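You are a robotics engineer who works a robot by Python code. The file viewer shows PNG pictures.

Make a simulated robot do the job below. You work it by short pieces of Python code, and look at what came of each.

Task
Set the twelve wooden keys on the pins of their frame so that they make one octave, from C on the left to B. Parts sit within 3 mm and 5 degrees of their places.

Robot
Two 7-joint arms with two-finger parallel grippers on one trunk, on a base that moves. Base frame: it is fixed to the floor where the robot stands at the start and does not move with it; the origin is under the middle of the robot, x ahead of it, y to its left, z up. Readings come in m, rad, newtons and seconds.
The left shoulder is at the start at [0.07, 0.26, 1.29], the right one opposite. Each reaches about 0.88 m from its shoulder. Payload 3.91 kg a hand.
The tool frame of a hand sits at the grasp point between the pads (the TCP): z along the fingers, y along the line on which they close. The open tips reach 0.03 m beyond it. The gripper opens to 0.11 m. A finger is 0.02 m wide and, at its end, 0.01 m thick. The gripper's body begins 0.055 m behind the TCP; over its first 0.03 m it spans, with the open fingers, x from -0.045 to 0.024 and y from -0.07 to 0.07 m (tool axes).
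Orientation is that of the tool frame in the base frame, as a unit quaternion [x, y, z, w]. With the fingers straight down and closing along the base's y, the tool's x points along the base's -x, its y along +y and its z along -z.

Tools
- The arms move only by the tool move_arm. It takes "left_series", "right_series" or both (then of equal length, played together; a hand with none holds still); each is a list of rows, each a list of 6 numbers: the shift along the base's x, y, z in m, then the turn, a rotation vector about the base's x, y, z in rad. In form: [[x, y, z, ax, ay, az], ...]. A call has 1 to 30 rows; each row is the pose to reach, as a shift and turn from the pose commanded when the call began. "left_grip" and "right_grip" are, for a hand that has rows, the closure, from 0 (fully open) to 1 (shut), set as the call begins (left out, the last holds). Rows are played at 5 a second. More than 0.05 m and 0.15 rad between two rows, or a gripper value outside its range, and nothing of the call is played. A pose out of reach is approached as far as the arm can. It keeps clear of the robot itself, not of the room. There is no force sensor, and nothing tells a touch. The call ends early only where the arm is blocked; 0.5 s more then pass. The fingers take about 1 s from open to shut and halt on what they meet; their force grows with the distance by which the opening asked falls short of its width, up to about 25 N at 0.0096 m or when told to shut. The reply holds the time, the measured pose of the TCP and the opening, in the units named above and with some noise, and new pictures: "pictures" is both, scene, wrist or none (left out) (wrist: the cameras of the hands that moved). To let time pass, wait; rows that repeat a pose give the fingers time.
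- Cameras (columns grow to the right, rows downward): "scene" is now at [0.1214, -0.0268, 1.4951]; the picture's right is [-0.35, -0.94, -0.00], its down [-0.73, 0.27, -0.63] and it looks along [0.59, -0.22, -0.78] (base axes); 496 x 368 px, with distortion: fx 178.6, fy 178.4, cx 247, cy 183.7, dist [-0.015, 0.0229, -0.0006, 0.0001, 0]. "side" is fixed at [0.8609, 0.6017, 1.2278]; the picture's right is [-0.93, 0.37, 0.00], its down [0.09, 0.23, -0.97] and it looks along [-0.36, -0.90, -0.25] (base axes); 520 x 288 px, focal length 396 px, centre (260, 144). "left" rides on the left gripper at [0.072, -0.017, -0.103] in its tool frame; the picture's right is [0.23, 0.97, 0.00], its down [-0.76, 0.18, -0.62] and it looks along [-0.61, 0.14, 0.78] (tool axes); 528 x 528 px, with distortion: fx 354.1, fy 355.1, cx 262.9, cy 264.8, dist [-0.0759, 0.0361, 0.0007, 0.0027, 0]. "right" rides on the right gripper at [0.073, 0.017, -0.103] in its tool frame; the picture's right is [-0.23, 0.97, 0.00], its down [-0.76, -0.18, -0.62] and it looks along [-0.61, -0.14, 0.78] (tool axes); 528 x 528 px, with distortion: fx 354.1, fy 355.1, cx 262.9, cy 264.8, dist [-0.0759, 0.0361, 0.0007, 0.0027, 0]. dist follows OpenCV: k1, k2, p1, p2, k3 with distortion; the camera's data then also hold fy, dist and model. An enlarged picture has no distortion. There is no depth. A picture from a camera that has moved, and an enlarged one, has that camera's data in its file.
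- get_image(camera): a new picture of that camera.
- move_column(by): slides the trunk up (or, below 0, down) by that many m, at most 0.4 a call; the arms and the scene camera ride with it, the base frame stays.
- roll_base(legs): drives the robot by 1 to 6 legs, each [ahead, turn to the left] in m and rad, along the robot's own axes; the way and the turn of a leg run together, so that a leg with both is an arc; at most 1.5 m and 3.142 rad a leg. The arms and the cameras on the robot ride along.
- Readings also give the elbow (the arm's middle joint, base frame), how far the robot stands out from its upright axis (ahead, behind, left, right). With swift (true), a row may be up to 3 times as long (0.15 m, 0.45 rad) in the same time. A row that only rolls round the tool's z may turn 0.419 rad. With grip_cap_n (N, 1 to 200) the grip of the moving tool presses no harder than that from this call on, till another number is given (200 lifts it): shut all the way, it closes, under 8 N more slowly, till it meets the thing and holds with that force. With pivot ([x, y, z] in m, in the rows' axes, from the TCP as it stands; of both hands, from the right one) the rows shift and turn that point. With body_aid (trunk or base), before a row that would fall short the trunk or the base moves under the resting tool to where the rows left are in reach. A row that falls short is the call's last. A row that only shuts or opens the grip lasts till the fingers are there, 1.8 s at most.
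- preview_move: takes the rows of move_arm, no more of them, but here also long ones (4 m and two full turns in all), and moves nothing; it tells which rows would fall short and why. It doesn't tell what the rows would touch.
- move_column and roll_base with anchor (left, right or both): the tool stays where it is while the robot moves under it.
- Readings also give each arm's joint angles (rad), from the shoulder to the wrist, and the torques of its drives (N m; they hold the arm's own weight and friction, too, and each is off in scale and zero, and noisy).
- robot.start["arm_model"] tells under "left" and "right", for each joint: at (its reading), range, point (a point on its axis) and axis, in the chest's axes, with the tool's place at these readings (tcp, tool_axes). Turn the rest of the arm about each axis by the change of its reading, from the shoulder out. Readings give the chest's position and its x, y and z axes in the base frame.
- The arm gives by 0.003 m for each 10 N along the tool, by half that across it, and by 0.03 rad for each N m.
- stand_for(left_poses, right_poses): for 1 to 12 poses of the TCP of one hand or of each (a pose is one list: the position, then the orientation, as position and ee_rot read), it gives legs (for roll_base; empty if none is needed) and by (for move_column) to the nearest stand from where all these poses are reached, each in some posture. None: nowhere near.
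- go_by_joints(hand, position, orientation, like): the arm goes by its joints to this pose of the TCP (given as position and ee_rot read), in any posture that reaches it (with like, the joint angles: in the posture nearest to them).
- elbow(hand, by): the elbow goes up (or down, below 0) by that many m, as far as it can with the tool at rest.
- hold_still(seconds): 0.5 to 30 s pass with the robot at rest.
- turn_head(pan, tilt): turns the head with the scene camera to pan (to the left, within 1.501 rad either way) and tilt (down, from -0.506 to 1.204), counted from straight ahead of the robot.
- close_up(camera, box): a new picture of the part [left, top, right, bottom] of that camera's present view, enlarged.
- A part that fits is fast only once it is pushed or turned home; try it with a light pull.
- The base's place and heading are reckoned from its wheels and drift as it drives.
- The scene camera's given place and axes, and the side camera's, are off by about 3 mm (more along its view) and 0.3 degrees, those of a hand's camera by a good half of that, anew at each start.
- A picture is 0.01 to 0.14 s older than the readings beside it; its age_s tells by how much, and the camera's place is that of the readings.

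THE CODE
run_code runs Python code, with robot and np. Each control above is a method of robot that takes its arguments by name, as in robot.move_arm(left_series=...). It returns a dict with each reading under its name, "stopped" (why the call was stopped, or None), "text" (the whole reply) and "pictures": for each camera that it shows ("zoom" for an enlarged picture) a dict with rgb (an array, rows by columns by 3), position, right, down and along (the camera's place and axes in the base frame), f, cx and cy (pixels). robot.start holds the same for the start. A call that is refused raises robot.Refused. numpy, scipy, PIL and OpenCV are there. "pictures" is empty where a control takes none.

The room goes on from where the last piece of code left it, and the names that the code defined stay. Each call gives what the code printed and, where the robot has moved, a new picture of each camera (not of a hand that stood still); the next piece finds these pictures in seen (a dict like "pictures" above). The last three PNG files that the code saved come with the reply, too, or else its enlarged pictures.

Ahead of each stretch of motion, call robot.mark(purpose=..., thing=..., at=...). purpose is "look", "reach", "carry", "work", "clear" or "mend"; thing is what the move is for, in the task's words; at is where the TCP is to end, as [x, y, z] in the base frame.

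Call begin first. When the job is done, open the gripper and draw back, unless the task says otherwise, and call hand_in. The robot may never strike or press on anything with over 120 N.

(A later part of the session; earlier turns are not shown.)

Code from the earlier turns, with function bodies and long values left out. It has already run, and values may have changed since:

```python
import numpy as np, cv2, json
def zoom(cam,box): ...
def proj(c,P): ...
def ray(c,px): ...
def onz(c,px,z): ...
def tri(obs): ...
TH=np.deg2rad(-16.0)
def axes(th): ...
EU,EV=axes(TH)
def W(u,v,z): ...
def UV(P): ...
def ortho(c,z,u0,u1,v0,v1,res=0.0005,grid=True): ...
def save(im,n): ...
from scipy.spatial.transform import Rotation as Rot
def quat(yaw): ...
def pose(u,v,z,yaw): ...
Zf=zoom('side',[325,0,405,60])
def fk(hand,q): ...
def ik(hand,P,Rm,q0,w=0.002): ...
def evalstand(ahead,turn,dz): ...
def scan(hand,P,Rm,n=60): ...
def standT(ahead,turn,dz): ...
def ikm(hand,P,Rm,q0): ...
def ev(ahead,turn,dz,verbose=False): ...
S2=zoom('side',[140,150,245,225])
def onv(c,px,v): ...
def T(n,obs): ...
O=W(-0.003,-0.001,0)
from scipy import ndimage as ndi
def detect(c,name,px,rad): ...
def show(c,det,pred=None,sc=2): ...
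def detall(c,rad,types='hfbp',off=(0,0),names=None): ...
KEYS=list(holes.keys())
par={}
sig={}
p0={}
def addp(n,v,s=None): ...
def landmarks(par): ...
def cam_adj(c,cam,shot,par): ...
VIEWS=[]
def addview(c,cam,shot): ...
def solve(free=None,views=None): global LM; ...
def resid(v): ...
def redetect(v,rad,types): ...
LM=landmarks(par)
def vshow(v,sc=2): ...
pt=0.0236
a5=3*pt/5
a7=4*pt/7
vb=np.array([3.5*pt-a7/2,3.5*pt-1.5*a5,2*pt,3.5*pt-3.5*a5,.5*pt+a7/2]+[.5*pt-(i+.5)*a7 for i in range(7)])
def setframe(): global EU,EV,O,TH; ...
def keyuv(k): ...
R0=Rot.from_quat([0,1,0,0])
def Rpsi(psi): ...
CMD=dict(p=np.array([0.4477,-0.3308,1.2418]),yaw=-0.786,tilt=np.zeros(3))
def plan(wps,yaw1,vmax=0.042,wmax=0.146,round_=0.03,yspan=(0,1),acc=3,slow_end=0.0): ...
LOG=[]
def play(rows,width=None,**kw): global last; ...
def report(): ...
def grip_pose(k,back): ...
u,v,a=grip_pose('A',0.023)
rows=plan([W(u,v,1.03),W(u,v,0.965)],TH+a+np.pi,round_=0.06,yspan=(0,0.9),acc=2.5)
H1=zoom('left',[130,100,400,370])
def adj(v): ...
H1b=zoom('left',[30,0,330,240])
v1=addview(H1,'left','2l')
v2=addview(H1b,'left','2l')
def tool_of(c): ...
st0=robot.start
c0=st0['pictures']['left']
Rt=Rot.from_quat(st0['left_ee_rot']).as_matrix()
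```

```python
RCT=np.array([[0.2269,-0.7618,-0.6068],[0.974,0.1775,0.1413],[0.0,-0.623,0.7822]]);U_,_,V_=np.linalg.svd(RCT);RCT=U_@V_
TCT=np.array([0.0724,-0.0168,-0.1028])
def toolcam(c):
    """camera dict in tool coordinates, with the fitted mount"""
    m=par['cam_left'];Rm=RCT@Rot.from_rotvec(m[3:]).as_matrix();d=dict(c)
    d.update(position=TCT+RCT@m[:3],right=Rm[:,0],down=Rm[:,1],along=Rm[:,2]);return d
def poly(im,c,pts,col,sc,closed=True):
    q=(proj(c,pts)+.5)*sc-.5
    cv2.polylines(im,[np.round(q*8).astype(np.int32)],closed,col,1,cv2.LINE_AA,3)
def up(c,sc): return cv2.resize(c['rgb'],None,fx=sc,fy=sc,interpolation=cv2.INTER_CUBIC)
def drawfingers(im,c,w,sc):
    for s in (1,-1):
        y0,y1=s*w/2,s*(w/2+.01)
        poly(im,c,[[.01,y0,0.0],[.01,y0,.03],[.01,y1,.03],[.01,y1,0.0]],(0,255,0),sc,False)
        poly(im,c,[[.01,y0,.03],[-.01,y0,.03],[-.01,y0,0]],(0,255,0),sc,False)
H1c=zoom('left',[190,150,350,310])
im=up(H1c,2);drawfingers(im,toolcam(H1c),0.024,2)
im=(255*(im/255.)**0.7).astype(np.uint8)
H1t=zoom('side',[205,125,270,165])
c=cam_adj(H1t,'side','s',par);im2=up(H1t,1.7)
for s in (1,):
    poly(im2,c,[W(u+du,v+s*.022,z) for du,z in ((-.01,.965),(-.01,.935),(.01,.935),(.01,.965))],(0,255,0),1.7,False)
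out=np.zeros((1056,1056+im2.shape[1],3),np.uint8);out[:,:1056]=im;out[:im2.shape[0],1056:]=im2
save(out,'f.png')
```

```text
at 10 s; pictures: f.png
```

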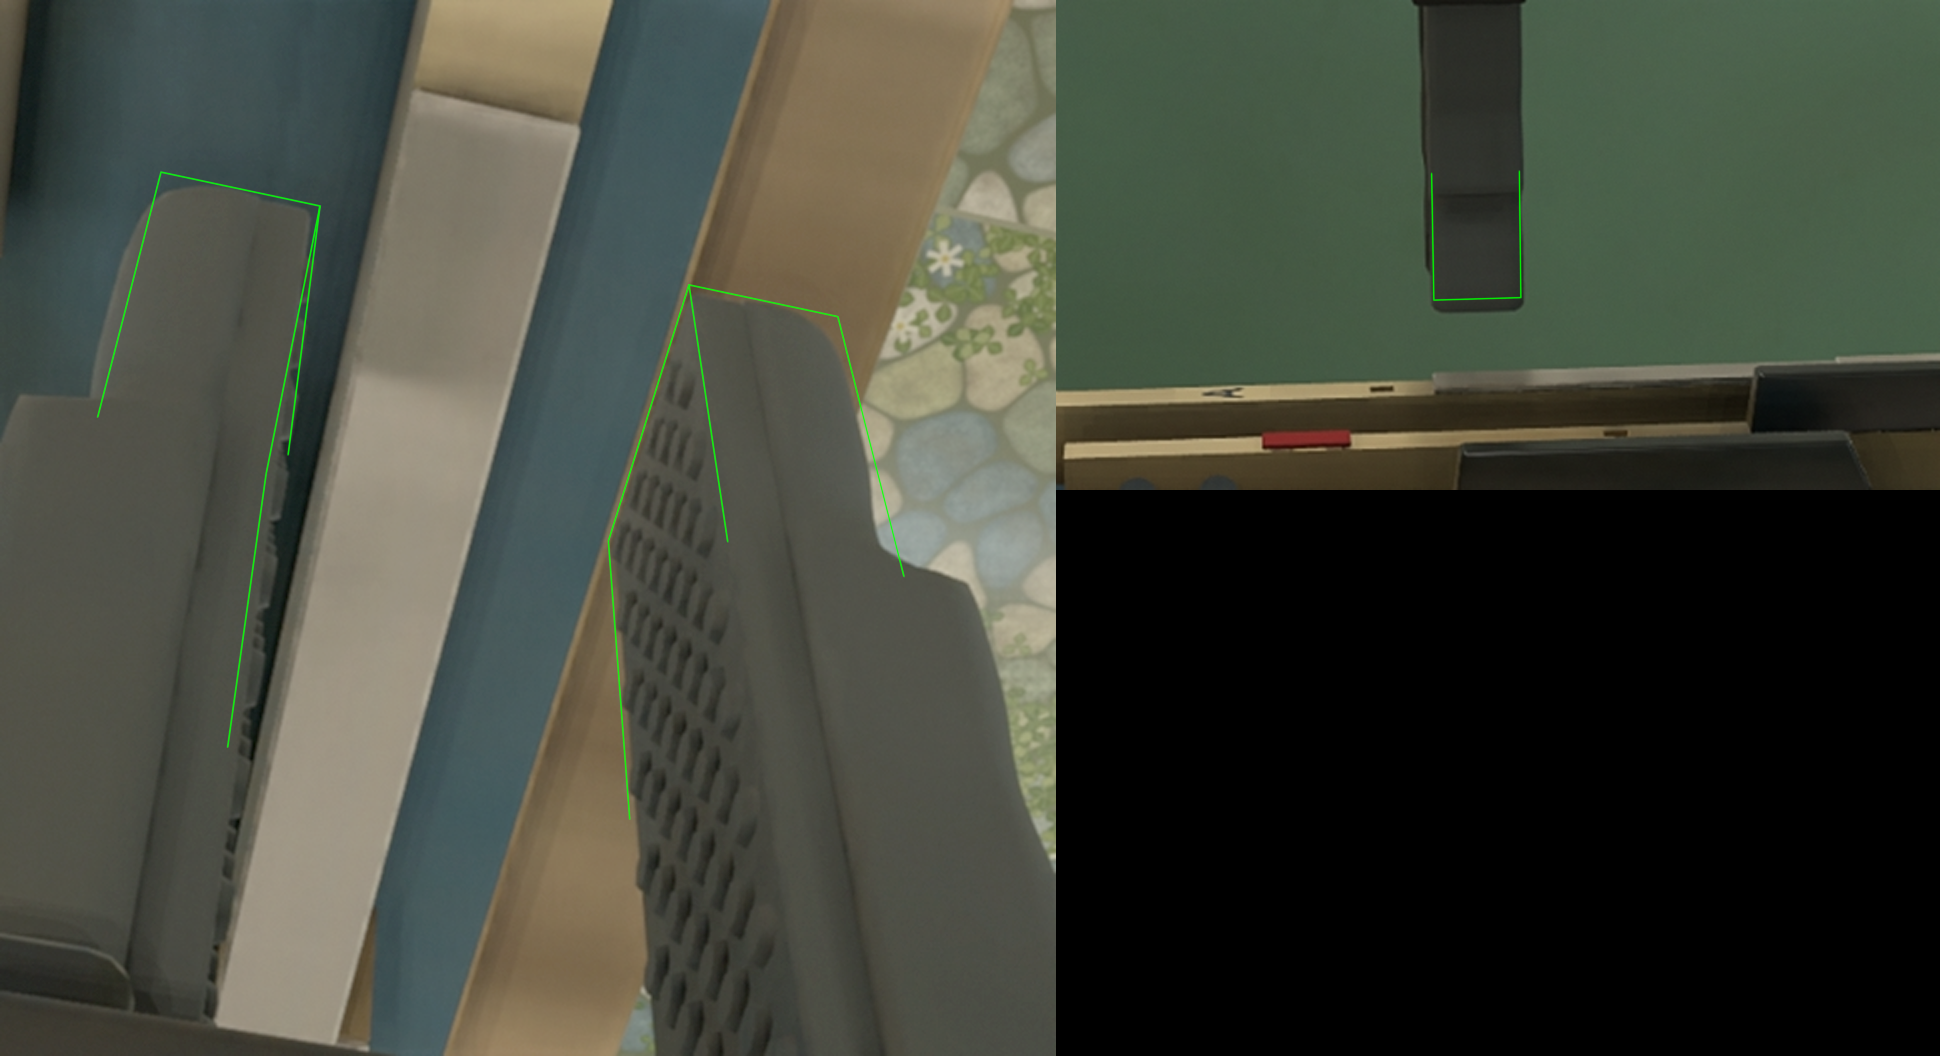

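```python
c=toolcam(robot.start['pictures']['left']);im=up(c,4);drawfingers(im,c,0.11,4)
im=(255*(im/255.)**0.7).astype(np.uint8)
a_=im[560:1160,200:700];b_=im[780:1380,1380:1880]
c=cam_adj(Zf,'side','s',par);im2=up(Zf,1.9)
sx,sy,st=par['stand0'];Rz=Rot.from_euler('z',st).as_matrix()
tcp=np.array([0.4555,0.0404,1.2412])
for s in (1,-1):
    for yy in (.055,.065):
        pts=np.array([tcp+[dx,s*yy,dz] for dx,dz in ((-.01,.055),(-.01,-.03),(.01,-.03),(.01,.055))])
        poly(im2,c,pts@Rz.T+[sx,sy,0],(0,255,0) if yy<.06 else (255,0,0),1.9)
out=np.zeros((600,1000+im2.shape[1],3),np.uint8);out[:,:500]=a_;out[:,500:1000]=b_;out[:im2.shape[0],1000:]=im2
save(out,'f.png')
```

```text
at 10 s; pictures: f.png
```

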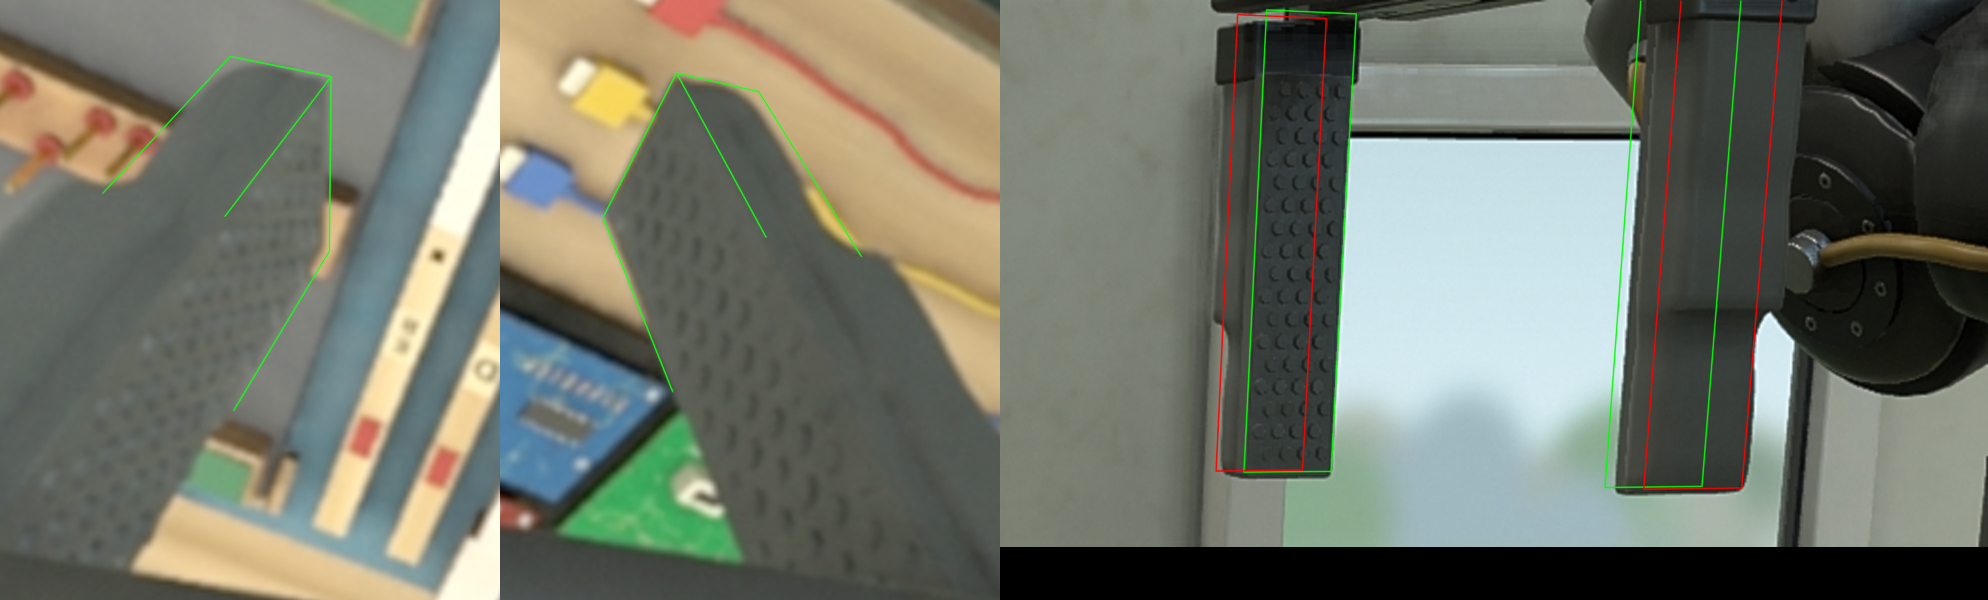

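```python
print(H1t['position'],S2['position'],H1t['along'],S2['along'])
c=cam_adj(H1t,'side','s',par)
for k in ('h_A','f_K4','h_K4'): print(k,proj(c,LM[k])[0]*1.7+[1056,0])
im2=up(H1t,3.5)
for k in ('h_A','f_K4','h_K4'): cv2.circle(im2,tuple(np.round((proj(c,LM[k])[0]+.5)*3.5).astype(int)),3,(255,0,255),1)
poly(im2,c,[W(u+du,v+.022,z) for du,z in ((-.01,.965),(-.01,.935),(.01,.935),(.01,.965))],(0,255,0),3.5,False)
save((255*(im2/255.)**0.7).astype(np.uint8),'f.png')
```

```text
[0.8609 0.6017 1.2278] [0.8609 0.6017 1.2278] [-0.3591 -0.8991 -0.2503] [-0.3591 -0.8991 -0.2503]
h_A [1380.1989  387.0597]
f_K4 [1304.521   436.9727]
h_K4 [1614.1641  431.4834]
at 10 s; pictures: f.png
```

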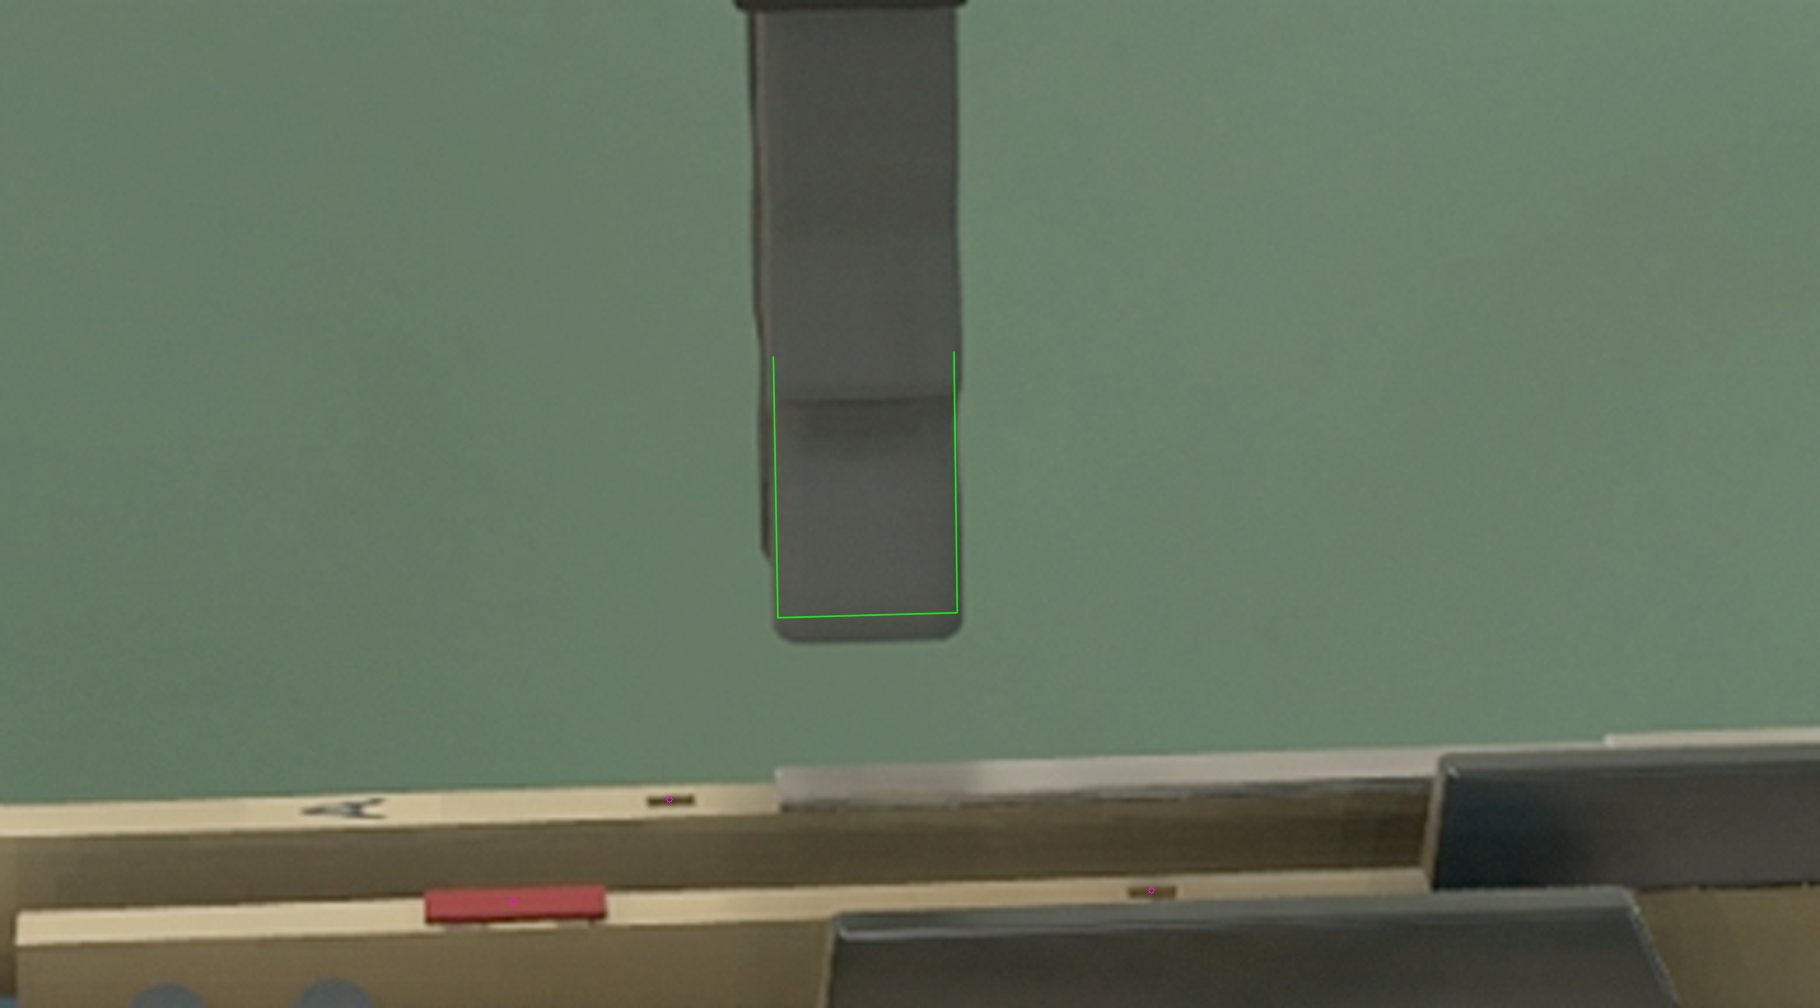

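```python
TIP=0.0313
def tool_from_cam(c):
    t=toolcam(c);Rtc=np.stack([t['right'],t['down'],t['along']],1);Rc=np.stack([c['right'],c['down'],c['along']],1)
    Rt=Rc@Rtc.T;return c['position']-Rt@t['position'],Rt
def tstate(c,say=True):
    p,Rt=tool_from_cam(c);e=(Rot.from_matrix(Rt)*(Rot.from_euler('z',CMD['yaw'])*R0).inv()).as_rotvec();d=p-CMD['p']
    if say: print('tool uvz',np.round(UV(p)*1000,2),'seen-cmd',np.round(np.array([d@EU,d@EV,d[2]])*1000,2),'rot(mrad)',np.round(np.array([e@EU,e@EV,e[2]])*1000,1))
    return p,Rt,d,e
setframe()
p,Rt,d,e=tstate(adj(v1))
u,v,a=grip_pose('A',0.023)
tgt=W(u,v,par['ztop'][0]-0.009+TIP)-d
print(UV(tgt))
rows=plan([tgt],TH+a+np.pi-e[2],vmax=0.012,acc=2)
play(rows)
H2=zoom('left',[160,60,380,300])
```

```text
tool uvz [ 112.19 -276.6   963.63] seen-cmd [ 0.99  0.52 -1.37] rot(mrad) [ 2.2  2.6 -1.5]
[ 0.1091 -0.2767  0.9319]
t 11.6 cmd uvz [ 109.1 -276.7  931.9] psi 180.06 | meas-cmd [-1.1 -0.1  0.8] rot(mrad) [1.7 2.3 3.4] w 0.0237 q [ 1.59 -0.13 -2.05  1.06 -1.15  0.25  0.17]
at 12 s; pictures: scene, left, side, 047_zoom.png
```

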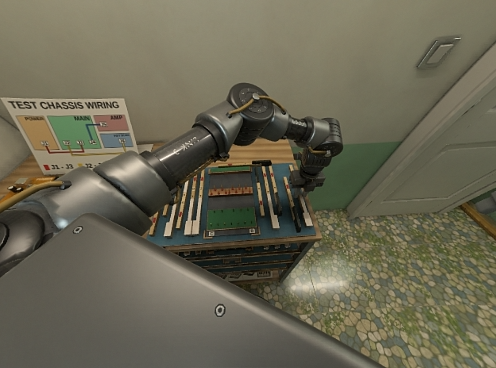

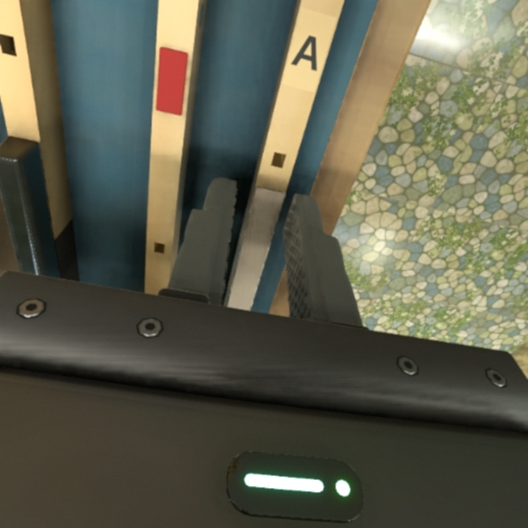

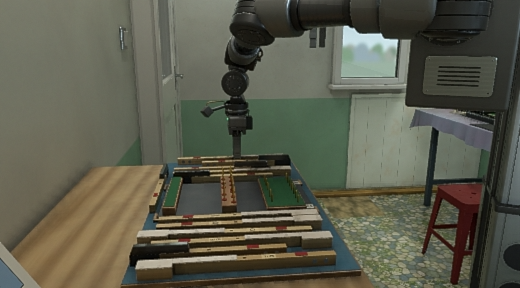

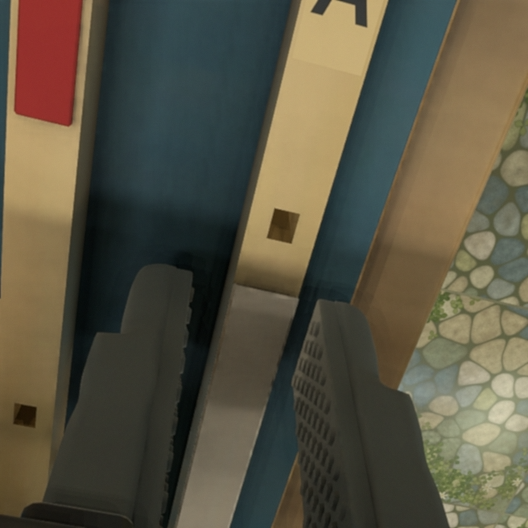

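```python
_det0=detect
def hole_center(c,px,s):
    im=ndi.gaussian_filter(c['rgb'][...,0].astype(np.float32),0.7);m=int(6*s)
    x,y=int(round(px[0])),int(round(px[1]));x0,y0=max(x-m,0),max(y-m,0);p=im[y0:y+m+1,x0:x+m+1]
    yy,xx=np.mgrid[y0:y0+p.shape[0],x0:x0+p.shape[1]];rr=np.hypot(xx-px[0],yy-px[1])
    wood=np.median(p[(rr>3.4*s)&(rr<4.4*s)]);ins=np.percentile(p[rr<1.3*s],75)
    lab,_=ndi.label(p<(wood+ins)/2);l=lab[y-y0,x-x0]
    mk=ndi.binary_fill_holes(lab==l)
    if l==0 or mk[0].any() or mk[-1].any() or mk[:,0].any() or mk[:,-1].any(): return None
    return np.array([xx[mk].mean(),yy[mk].mean()])
def detect(c,name,px,rad):
    q=_det0(c,name,px,rad)
    if q is not None and name[0]=='h':
        s=c['f']*0.001/np.linalg.norm(LM[name]-c['position'])
        if s>2.5:
            q2=hole_center(c,q,s)
            if q2 is not None: q=q2
    return q
H2b=zoom('left',[0,0,230,280])
vs=[addview(H2,'left','3l'),addview(H2b,'left','3l')]
for vv in vs+[v1,v2]: redetect(vv,12,'hf')
vs[0]['det'].pop('f_K4',None)
solve(free=['shot_3l'],views=vs)
for vv in vs: print(resid(vv))
p,Rt,d,e=tstate(adj(vs[0]));print(par['shot_3l'])
HA_open=Rt.T@(LM['h_A']-p);print('hole in tool',HA_open*1000)
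play(np.zeros((1,6)),width=0.0)
H3=zoom('left',[160,0,420,320])
```

```text
{'h_K4': array([-0.0354, -0.2676]), 'h_A': array([ 0.1399, -0.037 ])}
{'h_K4': array([ 0.0522, -0.2377]), 'f_K4': array([-0.0508,  3.7833])}
tool uvz [ 108.6  -275.27  932.12] seen-cmd [-0.49  1.46  0.21] rot(mrad) [0.1 1.8 4.7]
[ 0.0006 -0.0009  0.0006  0.0006  0.0004  0.0003]
hole in tool [24.519   1.0868 23.8355]
t 12.3 cmd uvz [ 109.1 -276.7  931.9] psi 180.06 | meas-cmd [-0.9 -0.3  0.7] rot(mrad) [1.7 2.3 3.4] w 0.012 q [ 1.59 -0.13 -2.05  1.06 -1.15  0.25  0.17]
at 12 s; pictures: scene, left, side, 049_zoom.png, 051_zoom.png
```

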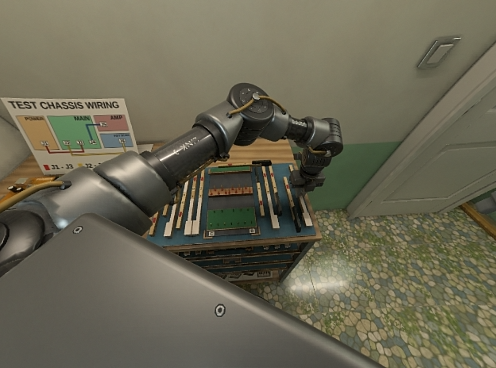

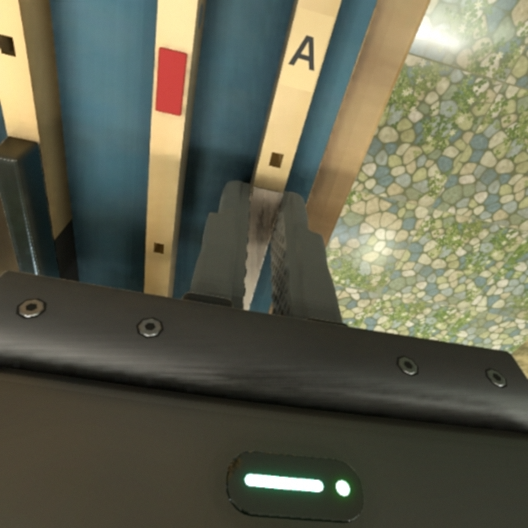

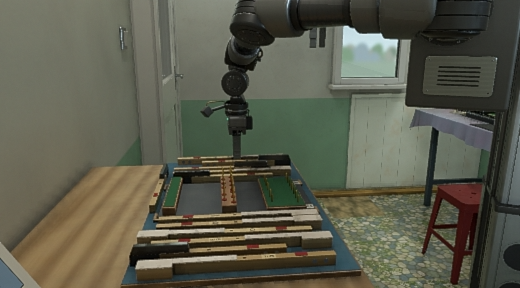

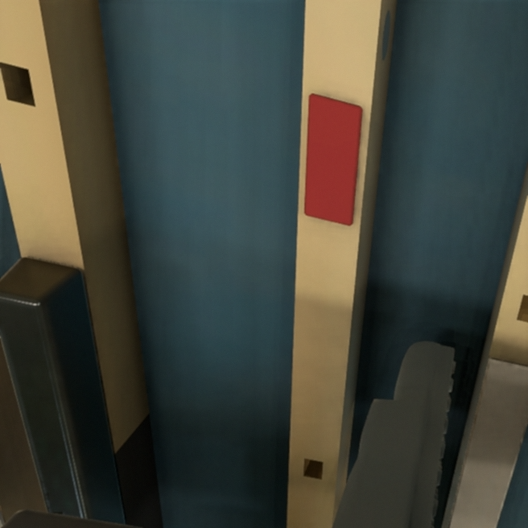

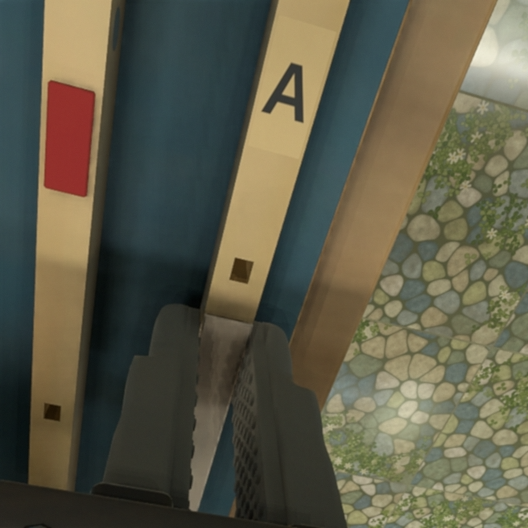

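```python
def tortho(c,zt,x0,x1,y0,y1,res):
    t=toolcam(c);xs=np.arange(x1,x0,-res);ys=np.arange(y0,y1,res);X,Y=np.meshgrid(xs,ys,indexing='ij')
    q=proj(t,np.stack([X,Y,np.full_like(X,zt)],-1).reshape(-1,3)).reshape(X.shape+(2,)).astype(np.float32)
    return cv2.remap(np.ascontiguousarray(c['rgb']),q[...,0],q[...,1],cv2.INTER_CUBIC),xs,ys
def inhand(c,zt,hx,xr=(0.004,0.046),say=True):
    t=toolcam(c);P=np.array([hx,0,zt]);s=t['f']*.001/np.linalg.norm(P-t['position']);px=proj(t,P)[0]
    g=ndi.gaussian_filter(c['rgb'][...,0].astype(float),1.2*s);g=g-ndi.gaussian_filter(c['rgb'][...,0].astype(float),3*s)
    yy,xx=np.mgrid[:g.shape[0],:g.shape[1]];g[np.hypot(xx-px[0],yy-px[1])>3*s]=1e9
    iy,ix=np.unravel_index(g.argmin(),g.shape);q=hole_center(c,(ix,iy),s);h=onz(t,q,zt)
    im,xs,ys=tortho(c,zt,h[0]+xr[0],h[0]+xr[1],-.012,.012,0.0001)
    g=ndi.gaussian_filter(im[...,0].astype(float),(8,1.5));gd=np.gradient(g,axis=1);E=[]
    for sgn in (1,-1):
        yc=h[1]-sgn*.0063;idx=np.where(np.abs(ys-yc)<.0011)[0];pts=[]
        for r in range(5,len(xs)-5,5):
            if im[r,idx].max()==0: continue
            w=sgn*gd[r,idx];j=w.argmax()
            if 0<j<len(idx)-1 and w[j]>1: pts.append((xs[r]-h[0],ys[idx[j]]+0.0001*0.5*(w[j-1]-w[j+1])/(w[j-1]-2*w[j]+w[j+1])))
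        pts=np.array(pts);k=np.ones(len(pts),bool)
        for it in range(4):
            pf=np.polyfit(pts[k,0],pts[k,1],1);rs=pts[:,1]-np.polyval(pf,pts[:,0]);k=np.abs(rs)<max(2.0*rs[k].std(),3e-5)
        E.append((pf,rs[k].std(),k.sum()))
    yaw=(E[0][0][0]+E[1][0][0])/2
    if say: print('hole',np.round(h*1000,2),'centre y %.2f width %.2f slopes(mrad) %.1f %.1f'%((E[0][0][1]+E[1][0][1])*500,(E[1][0][1]-E[0][0][1])*1000,E[0][0][0]*1000,E[1][0][0]*1000),'rms',np.round([E[0][1]*1000,E[1][1]*1000],2),E[0][2],E[1][2])
    return h,yaw,(E[0][0][1]+E[1][0][1])/2,E[1][0][1]-E[0][0][1]
H3z=zoom('left',[205,5,375,195])
inhand(H3,0.0235,0.0245);inhand(H3z,0.0235,0.0245)
save(np.hstack([tortho(H3,0.0235,-.06,.08,-.02,.02,0.00015)[0],tortho(H3z,0.0235,-.06,.08,-.02,.02,0.00015)[0]]),'f.png')
```

```text
hole [24.47  0.1  23.5 ] centre y 0.13 width 12.46 slopes(mrad) 6.3 5.8 rms [0. 0.] 82 82
hole [24.42  0.15 23.5 ] centre y 0.18 width 12.41 slopes(mrad) 5.9 5.6 rms [0. 0.] 82 82
at 12 s; pictures: f.png
```

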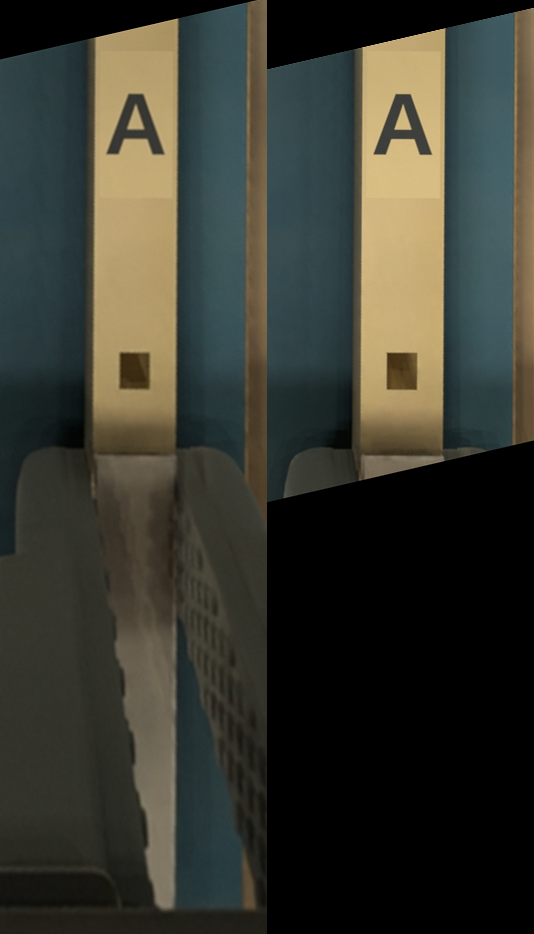

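```python
def pinuv(n): 
    p=UV(LM['b_'+n]);return p[0],p[1]
ub,vb_=pinuv('A');u0,v0,_=UV(CMD['p'])
ut=ub-0.0245
robot.mark(purpose='carry',thing='white key A',at=W(ut,vb_,0.957).round(4).tolist())
rows=plan([W(u0,v0,1.03),W(ut,vb_,1.03),W(ut,vb_,0.997)],TH+np.pi,vmax=0.035,round_=[0.045,0.018],yspan=(0.3,0.8),acc=3)
print(len(rows))
play(rows)
def shots(boxes): return [zoom('left',b) for b in boxes]
P1=shots([[205,5,375,195],[0,0,250,290]])
P1s=zoom('side',[170,120,320,215])
```

```text
13
t 15.4 cmd uvz [108.6 -48.9 997. ] psi 180.00 | meas-cmd [0.1 0.7 0. ] rot(mrad) [1.7 2.3 4.5] w 0.012 q [ 1.79  0.5  -2.02  2.   -1.18  0.04  0.4 ]
at 15 s; pictures: scene, left, side, 055_zoom.png, 056_zoom.png, 057_zoom.png
```

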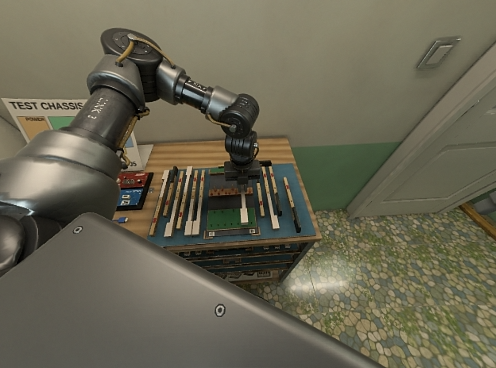

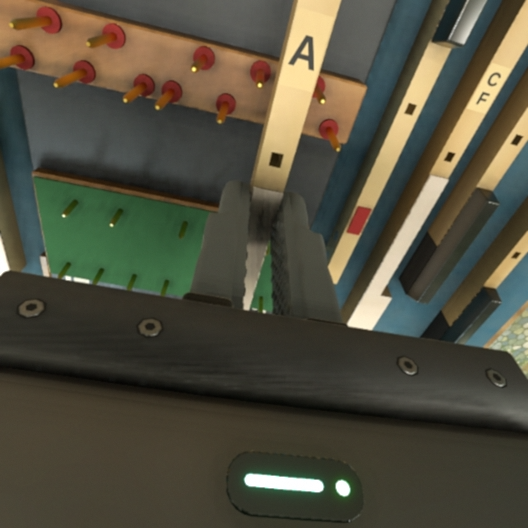

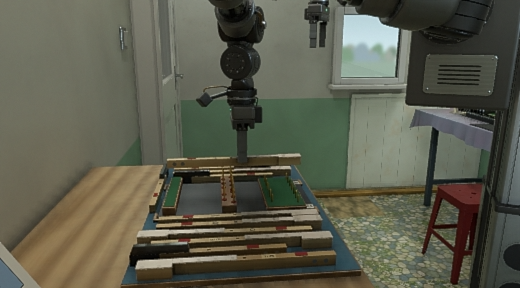

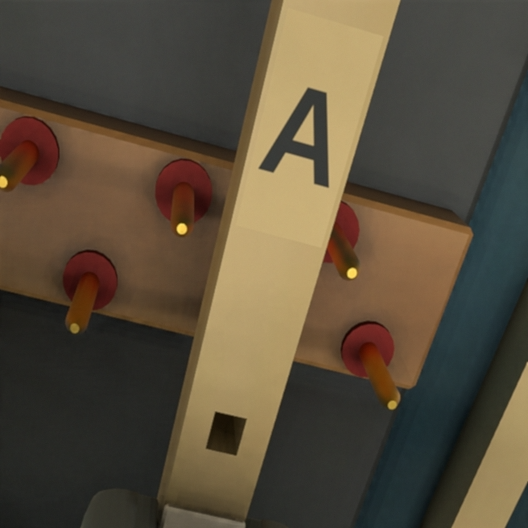

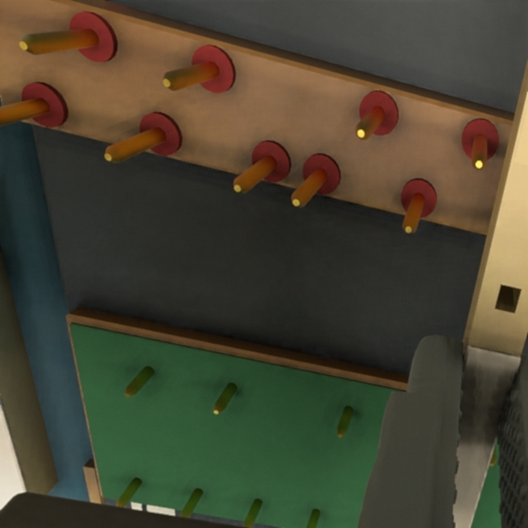

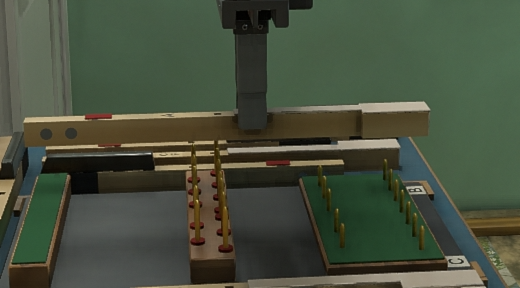

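```python
GONE={'A'}      # keys no longer where they lay
HELD=dict(zt=0.0235)
def hidden(c,P,held=True,w=0.012):
    """is P hidden by fingers, hand body or held key (c: adjusted hand camera)"""
    p,Rt=tool_from_cam(c);o=toolcam(c)['position'];Q=Rt.T@(P-p)
    S=o+(Q-o)*np.linspace(0.3,0.995,300)[:,None];x,y,z=S.T;m=.0018
    hit=(np.abs(x)<.01+m)&(np.abs(y)>w/2-m)&(np.abs(y)<w/2+np.where(z>.006,.011,.016)+m)&(z<TIP+m)
    hit|=(x<.027)&(z<-.053)
    if held: hit|=(np.abs(y)<.0063+m)&(z>HELD['zt']-.002)&(z<HELD['zt']+.018+m)|((x<-.05)&(np.abs(y)<.018)&(z>HELD['zt']-.002)&(z<HELD['zt']+.02))
    return hit.any()
USE=None
NS=[10]
def survey(cs,held=True,w=0.012,types='bph',show_=None,skip=(),say=True):
    NS[0]+=1;shot='%dl'%NS[0];vs=[addview(c,'left',shot) for c in cs];sig['shot_'+shot][:]=[.0012]*3+[.002]*3
    for it,radmm in enumerate((2.6,1.0)):
        for vv in vs:
            c=adj(vv);det={}
            for k,P in LM.items():
                if k[0] not in types or k in skip or (k[0] in 'hf' and k[2:] in GONE) or (USE is not None and k[0] in 'bp' and k not in USE): continue
                if (P-c['position'])@c['along']<0.05 or hidden(c,P,held,w): continue
                px=proj(c,P)[0];s=c['f']*.001/np.linalg.norm(P-c['position'])
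                if not(2*s<px[0]<527-2*s and 2*s<px[1]<527-2*s): continue
                q=detect(c,k,px,radmm*s)
                if q is not None and np.linalg.norm(q-px)<radmm*s*1.1: det[k]=q
            vv['det']=det
        solve(free=['shot_'+shot],views=vs)
    out=[]
    for vv in vs:
        for k,e in resid(vv).items(): out.append((k,np.linalg.norm(e)*np.linalg.norm(LM[k]-vv['c']['position'])/vv['c']['f']*1000))
    if say: print('n',len(out),'res mm',' '.join('%s:%.2f'%o for o in out))
    if show_: save(np.hstack([vshow(vv,1) for vv in vs]),show_)
    return vs
P1.append(zoom('left',[320,60,528,300]))
vs=survey(P1,show_='s.png')
p,Rt,d,e=tstate(adj(vs[0]));print(par['shot_11l'])
h,kyaw,yc,wd=inhand(P1[0],0.0235,0.0245)
```

```text
n 21 res mm b_G:0.03 b_G#:0.04 b_A#:0.03 b_B:0.00 b_C#:0.02 p_C#:0.13 b_D:0.09 b_D#:0.10 p_D#:0.08 b_E:0.09 b_F:0.06 b_F#:0.03 p_F#:0.05 b_G:0.10 b_G#:0.01 b_A#:0.02 b_B:0.02 h_K2:0.02 h_CF2:0.01 h_K3:0.03 h_K4:0.05
tool uvz [108.1  -46.33 996.86] seen-cmd [-0.46  2.56 -0.14] rot(mrad) [1.8 1.3 4.4]
[ 0.0015 -0.0004 -0.0004  0.0015  0.0008  0.0014]
hole [24.43  0.11 23.5 ] centre y 0.14 width 12.37 slopes(mrad) 4.4 4.3 rms [0.   0.01] 82 82
at 15 s; pictures: s.png
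```

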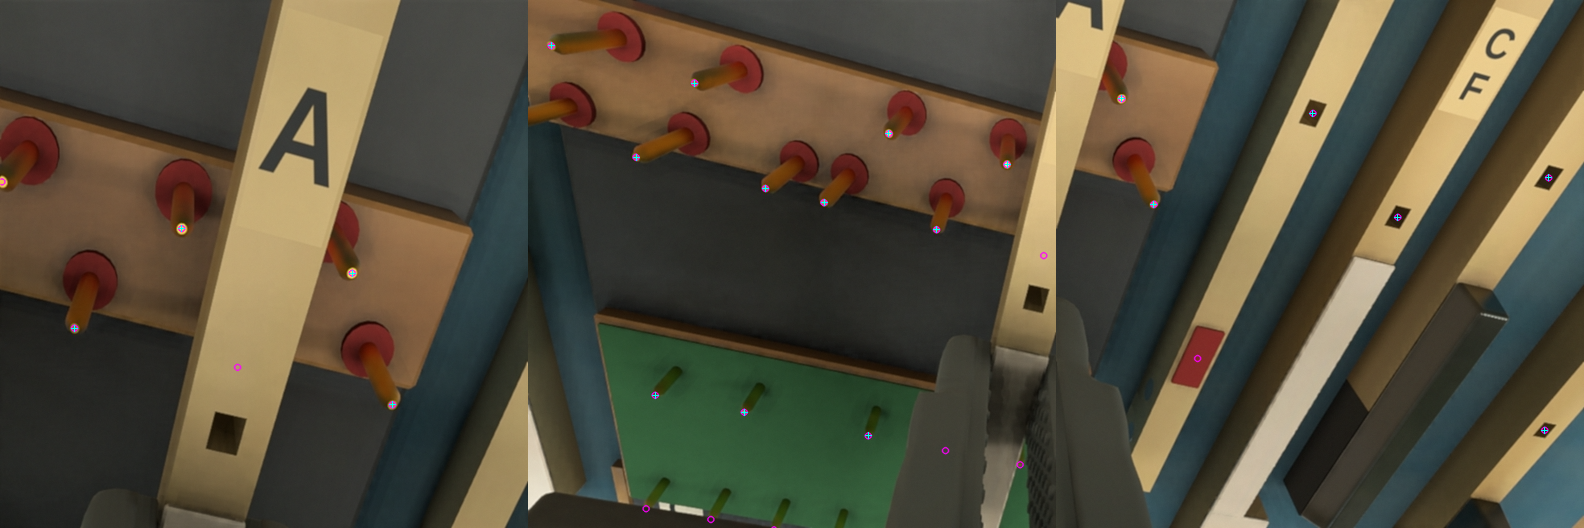

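```python
def keyworld(c,h,kyaw):
    p,Rt=tool_from_cam(c);H=p+Rt@h;ax=Rt@np.array([np.cos(kyaw),np.sin(kyaw),0]);dn=Rt[:,2]
    return H,ax,dn
def keyerr(c,h,kyaw,n,say=True):
    H,ax,dn=keyworld(c,h,kyaw);B=H+dn*.018;L=par['rows'][0] if '#' not in n else par['rows'][1]-par['rows'][2]
    eb=UV(B)-UV(LM['b_'+n]);ya=np.arctan2(ax@EV,ax@EU)
    if say: print('hole bottom - pin tip (u,v,z mm)',np.round(eb*1000,2),'key yaw %.1f mrad, front off %.2f mm, pitch(tail up) %.1f roll %.1f'%(ya*1000,(eb[1]-L*ya)*1000,ax[2]*1000,dn@EV*1000))
    return eb,ya
HELD['zt']=0.0238
h,kyaw,yc,wd=inhand(P1[0],0.0238,0.0245)
eb,ya=keyerr(adj(vs[0]),h,kyaw,'A')
def sidecheck(cw,h,kyaw,black=False,name='f.png'):
    H,ax,dn=keyworld(cw,h,kyaw);lf=np.cross(ax,dn);lf*=np.sign(lf@EV);outs=[]
    sc_=cam_adj(robot.start['pictures']['side'],'side','s',par)
    for L in ((0.12,0,-0.105) if black else (0.125,0,-0.125)):
        q=proj(sc_,H+ax*L+dn*.012)[0];z=zoom('side',[int(q[0]-22),int(q[1]-24),int(q[0]+22),int(q[1]+24)])
        c=cam_adj(z,'side','s',par);im=(255*(up(z,2)/255.)**0.7).astype(np.uint8)
        for dd in (0,0.018): poly(im,c,[H+ax*t+dn*dd+lf*.0062 for t in (0.139 if not black else .121,-0.156 if not black else -.122)],(0,255,0),2,False)
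        poly(im,c,[H,H+dn*.018],(255,0,255),2,False)
        outs.append(im[:,200:840])
    save(np.hstack(outs),name)
sidecheck(adj(vs[0]),h,kyaw)
```

```text
hole [24.32  0.15 23.8 ] centre y 0.18 width 12.40 slopes(mrad) 4.4 4.3 rms [0.   0.01] 82 82
hole bottom - pin tip (u,v,z mm) [-0.69  2.59  9.78] key yaw 0.0 mrad, front off 2.58 mm, pitch(tail up) -1.3 roll 1.8
at 15 s; pictures: f.png
```

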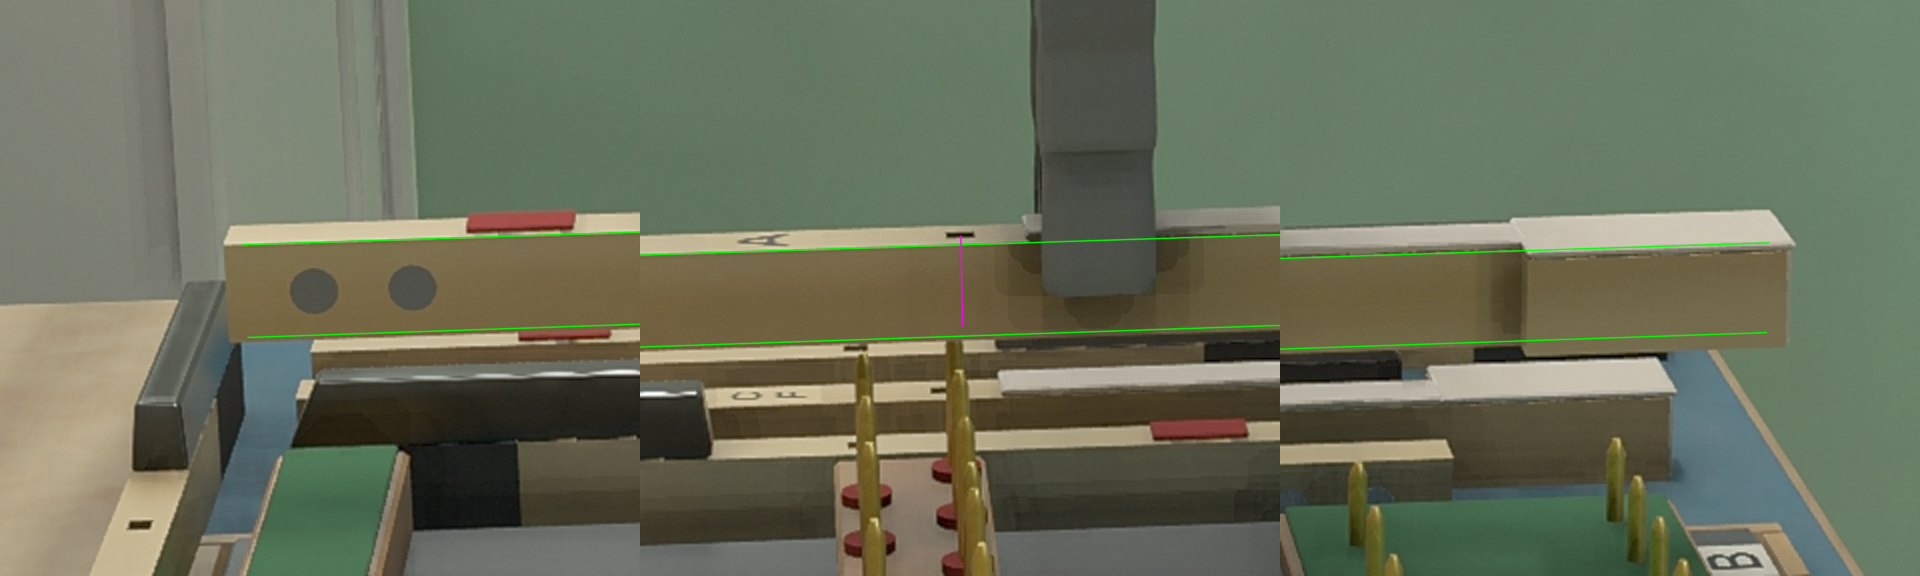

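```python
KH=0.0186
def rel(du,dv,dz): return CMD['p']+du*EU+dv*EV+np.array([0,0,dz])
rows=plan([rel(-eb[0],-eb[1],-0.003),rel(-eb[0],-eb[1],-0.007)],CMD['yaw']+ya*0,vmax=0.004,acc=1.5,round_=0.002)
play(rows)
BOX=[[205,5,375,195],[0,0,250,290],[320,60,528,300]]
def measure(n,zt,hx,show_=None,**kw):
    cs=shots(BOX);vs=survey(cs,show_=show_,**kw);tstate(adj(vs[0]))
    h,kyaw,yc,wd=inhand(cs[0],zt,hx);eb,ya=keyerr(adj(vs[0]),h,kyaw,n)
    return vs,h,kyaw,eb,ya
vs,h,kyaw,eb,ya=measure('A',0.0238,0.0245,'s.png')
```

```text
t 16.5 cmd uvz [109.3 -51.5 990. ] psi 180.00 | meas-cmd [ 0.2 -0.2  0.9] rot(mrad) [1.7 2.3 4.5] w 0.012 q [ 1.77  0.48 -2.02  1.98 -1.17  0.02  0.39]
n 18 res mm b_G:0.03 b_G#:0.05 b_B:0.02 p_C#:0.06 b_D:0.07 b_D#:0.06 p_D#:0.08 b_E:0.03 b_F:0.07 b_F#:0.02 p_F#:0.07 b_G:0.09 b_G#:0.02 b_B:0.04 h_K2:0.04 h_CF2:0.03 h_K3:0.06 h_K4:0.01
tool uvz [108.79 -50.72 990.02] seen-cmd [-0.46  0.76  0.02] rot(mrad) [1.9 1.4 5. ]
hole [24.33  0.15 23.8 ] centre y 0.17 width 12.40 slopes(mrad) 4.2 4.0 rms [0.   0.01] 82 82
hole bottom - pin tip (u,v,z mm) [-0.01 -1.77  2.94] key yaw 0.9 mrad, front off -1.89 mm, pitch(tail up) -1.4 roll 1.9
at 17 s; pictures: scene, left, side, s.png
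```

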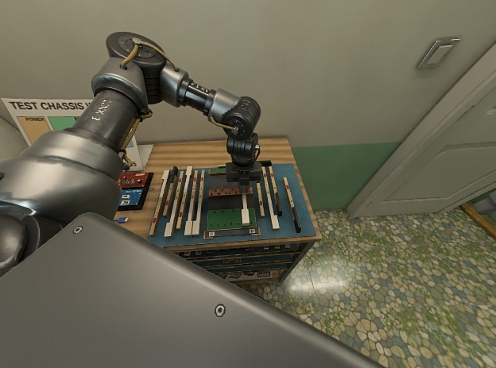

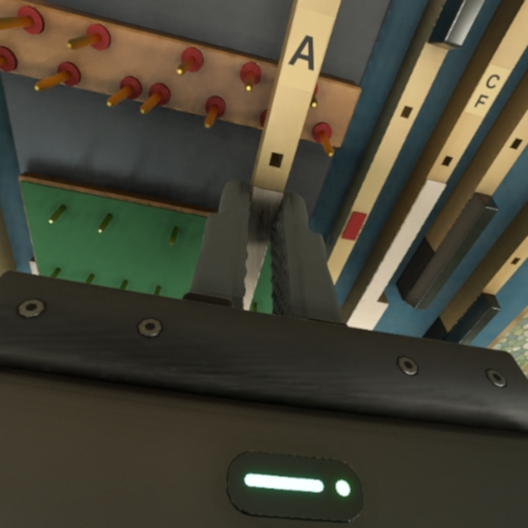

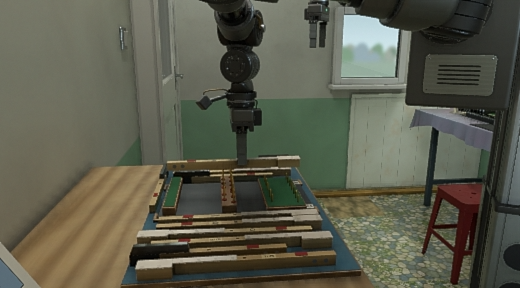

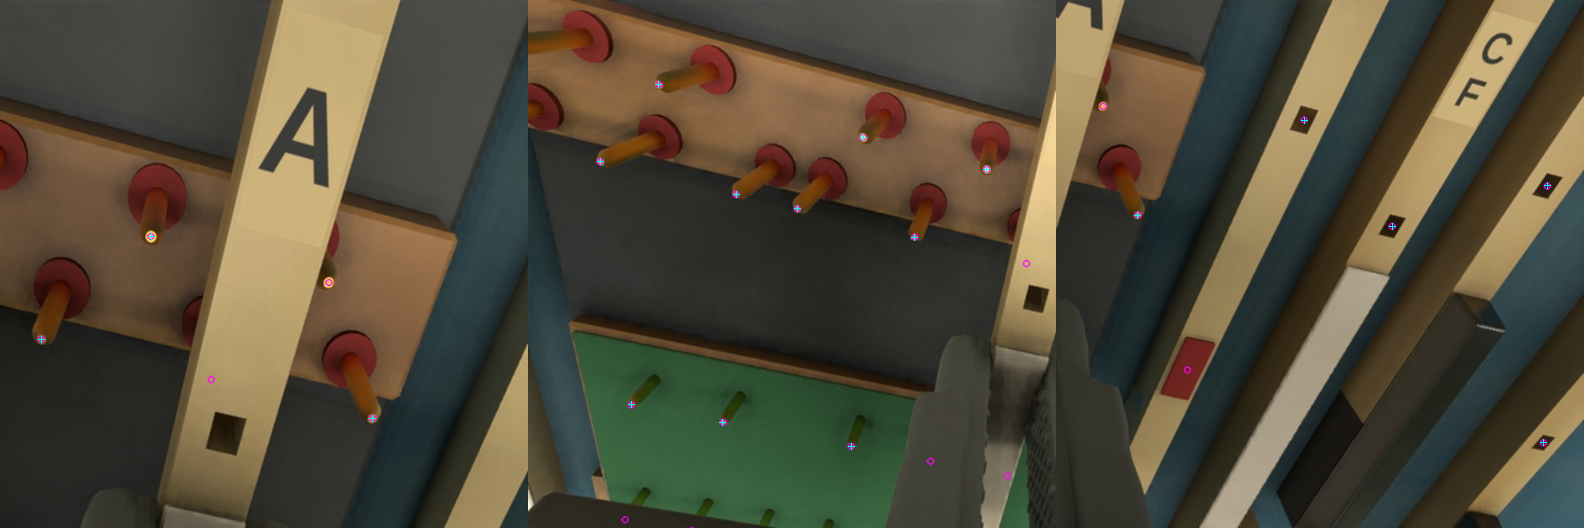

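```python
print(par['shot_11l'],par['shot_12l'])
rows=plan([rel(0,0.0010,-0.0005)],CMD['yaw'],vmax=0.002,acc=1.5)
print(len(rows));play(rows)
vs,h,kyaw,eb,ya=measure('A',0.0238,0.0245,'s.png');print(par['shot_13l'])
```

```text
[ 0.0015 -0.0004 -0.0004  0.0015  0.0008  0.0014] [-0.0003 -0.0011 -0.      0.0006  0.0002 -0.0009]
3
t 17.2 cmd uvz [109.3 -50.5 989.5] psi 180.00 | meas-cmd [-0.2  0.1  0.7] rot(mrad) [1.7 2.3 4.5] w 0.012 q [ 1.77  0.49 -2.03  1.98 -1.17  0.02  0.39]
n 20 res mm b_G:0.04 b_G#:0.05 b_A#:0.05 b_B:0.04 p_C#:0.03 b_D:0.08 b_D#:0.09 p_D#:0.03 b_E:0.02 b_F:0.10 b_F#:0.02 p_F#:0.10 b_G:0.03 b_G#:0.01 b_A#:0.04 b_B:0.03 h_K2:0.02 h_CF2:0.02 h_K3:0.10 h_K4:0.04
tool uvz [108.83 -49.73 989.64] seen-cmd [-0.43  0.75  0.14] rot(mrad) [1.4 1.2 4.9]
hole [24.32  0.14 23.8 ] centre y 0.17 width 12.40 slopes(mrad) 4.0 3.9 rms [0.   0.01] 82 82
hole bottom - pin tip (u,v,z mm) [ 0.03 -0.8   2.55] key yaw 1.0 mrad, front off -0.93 mm, pitch(tail up) -1.2 roll 1.4
[ 0.0014 -0.0016 -0.0004  0.0009 -0.0006 -0.0007]
at 17 s; pictures: scene, side, s.png
```

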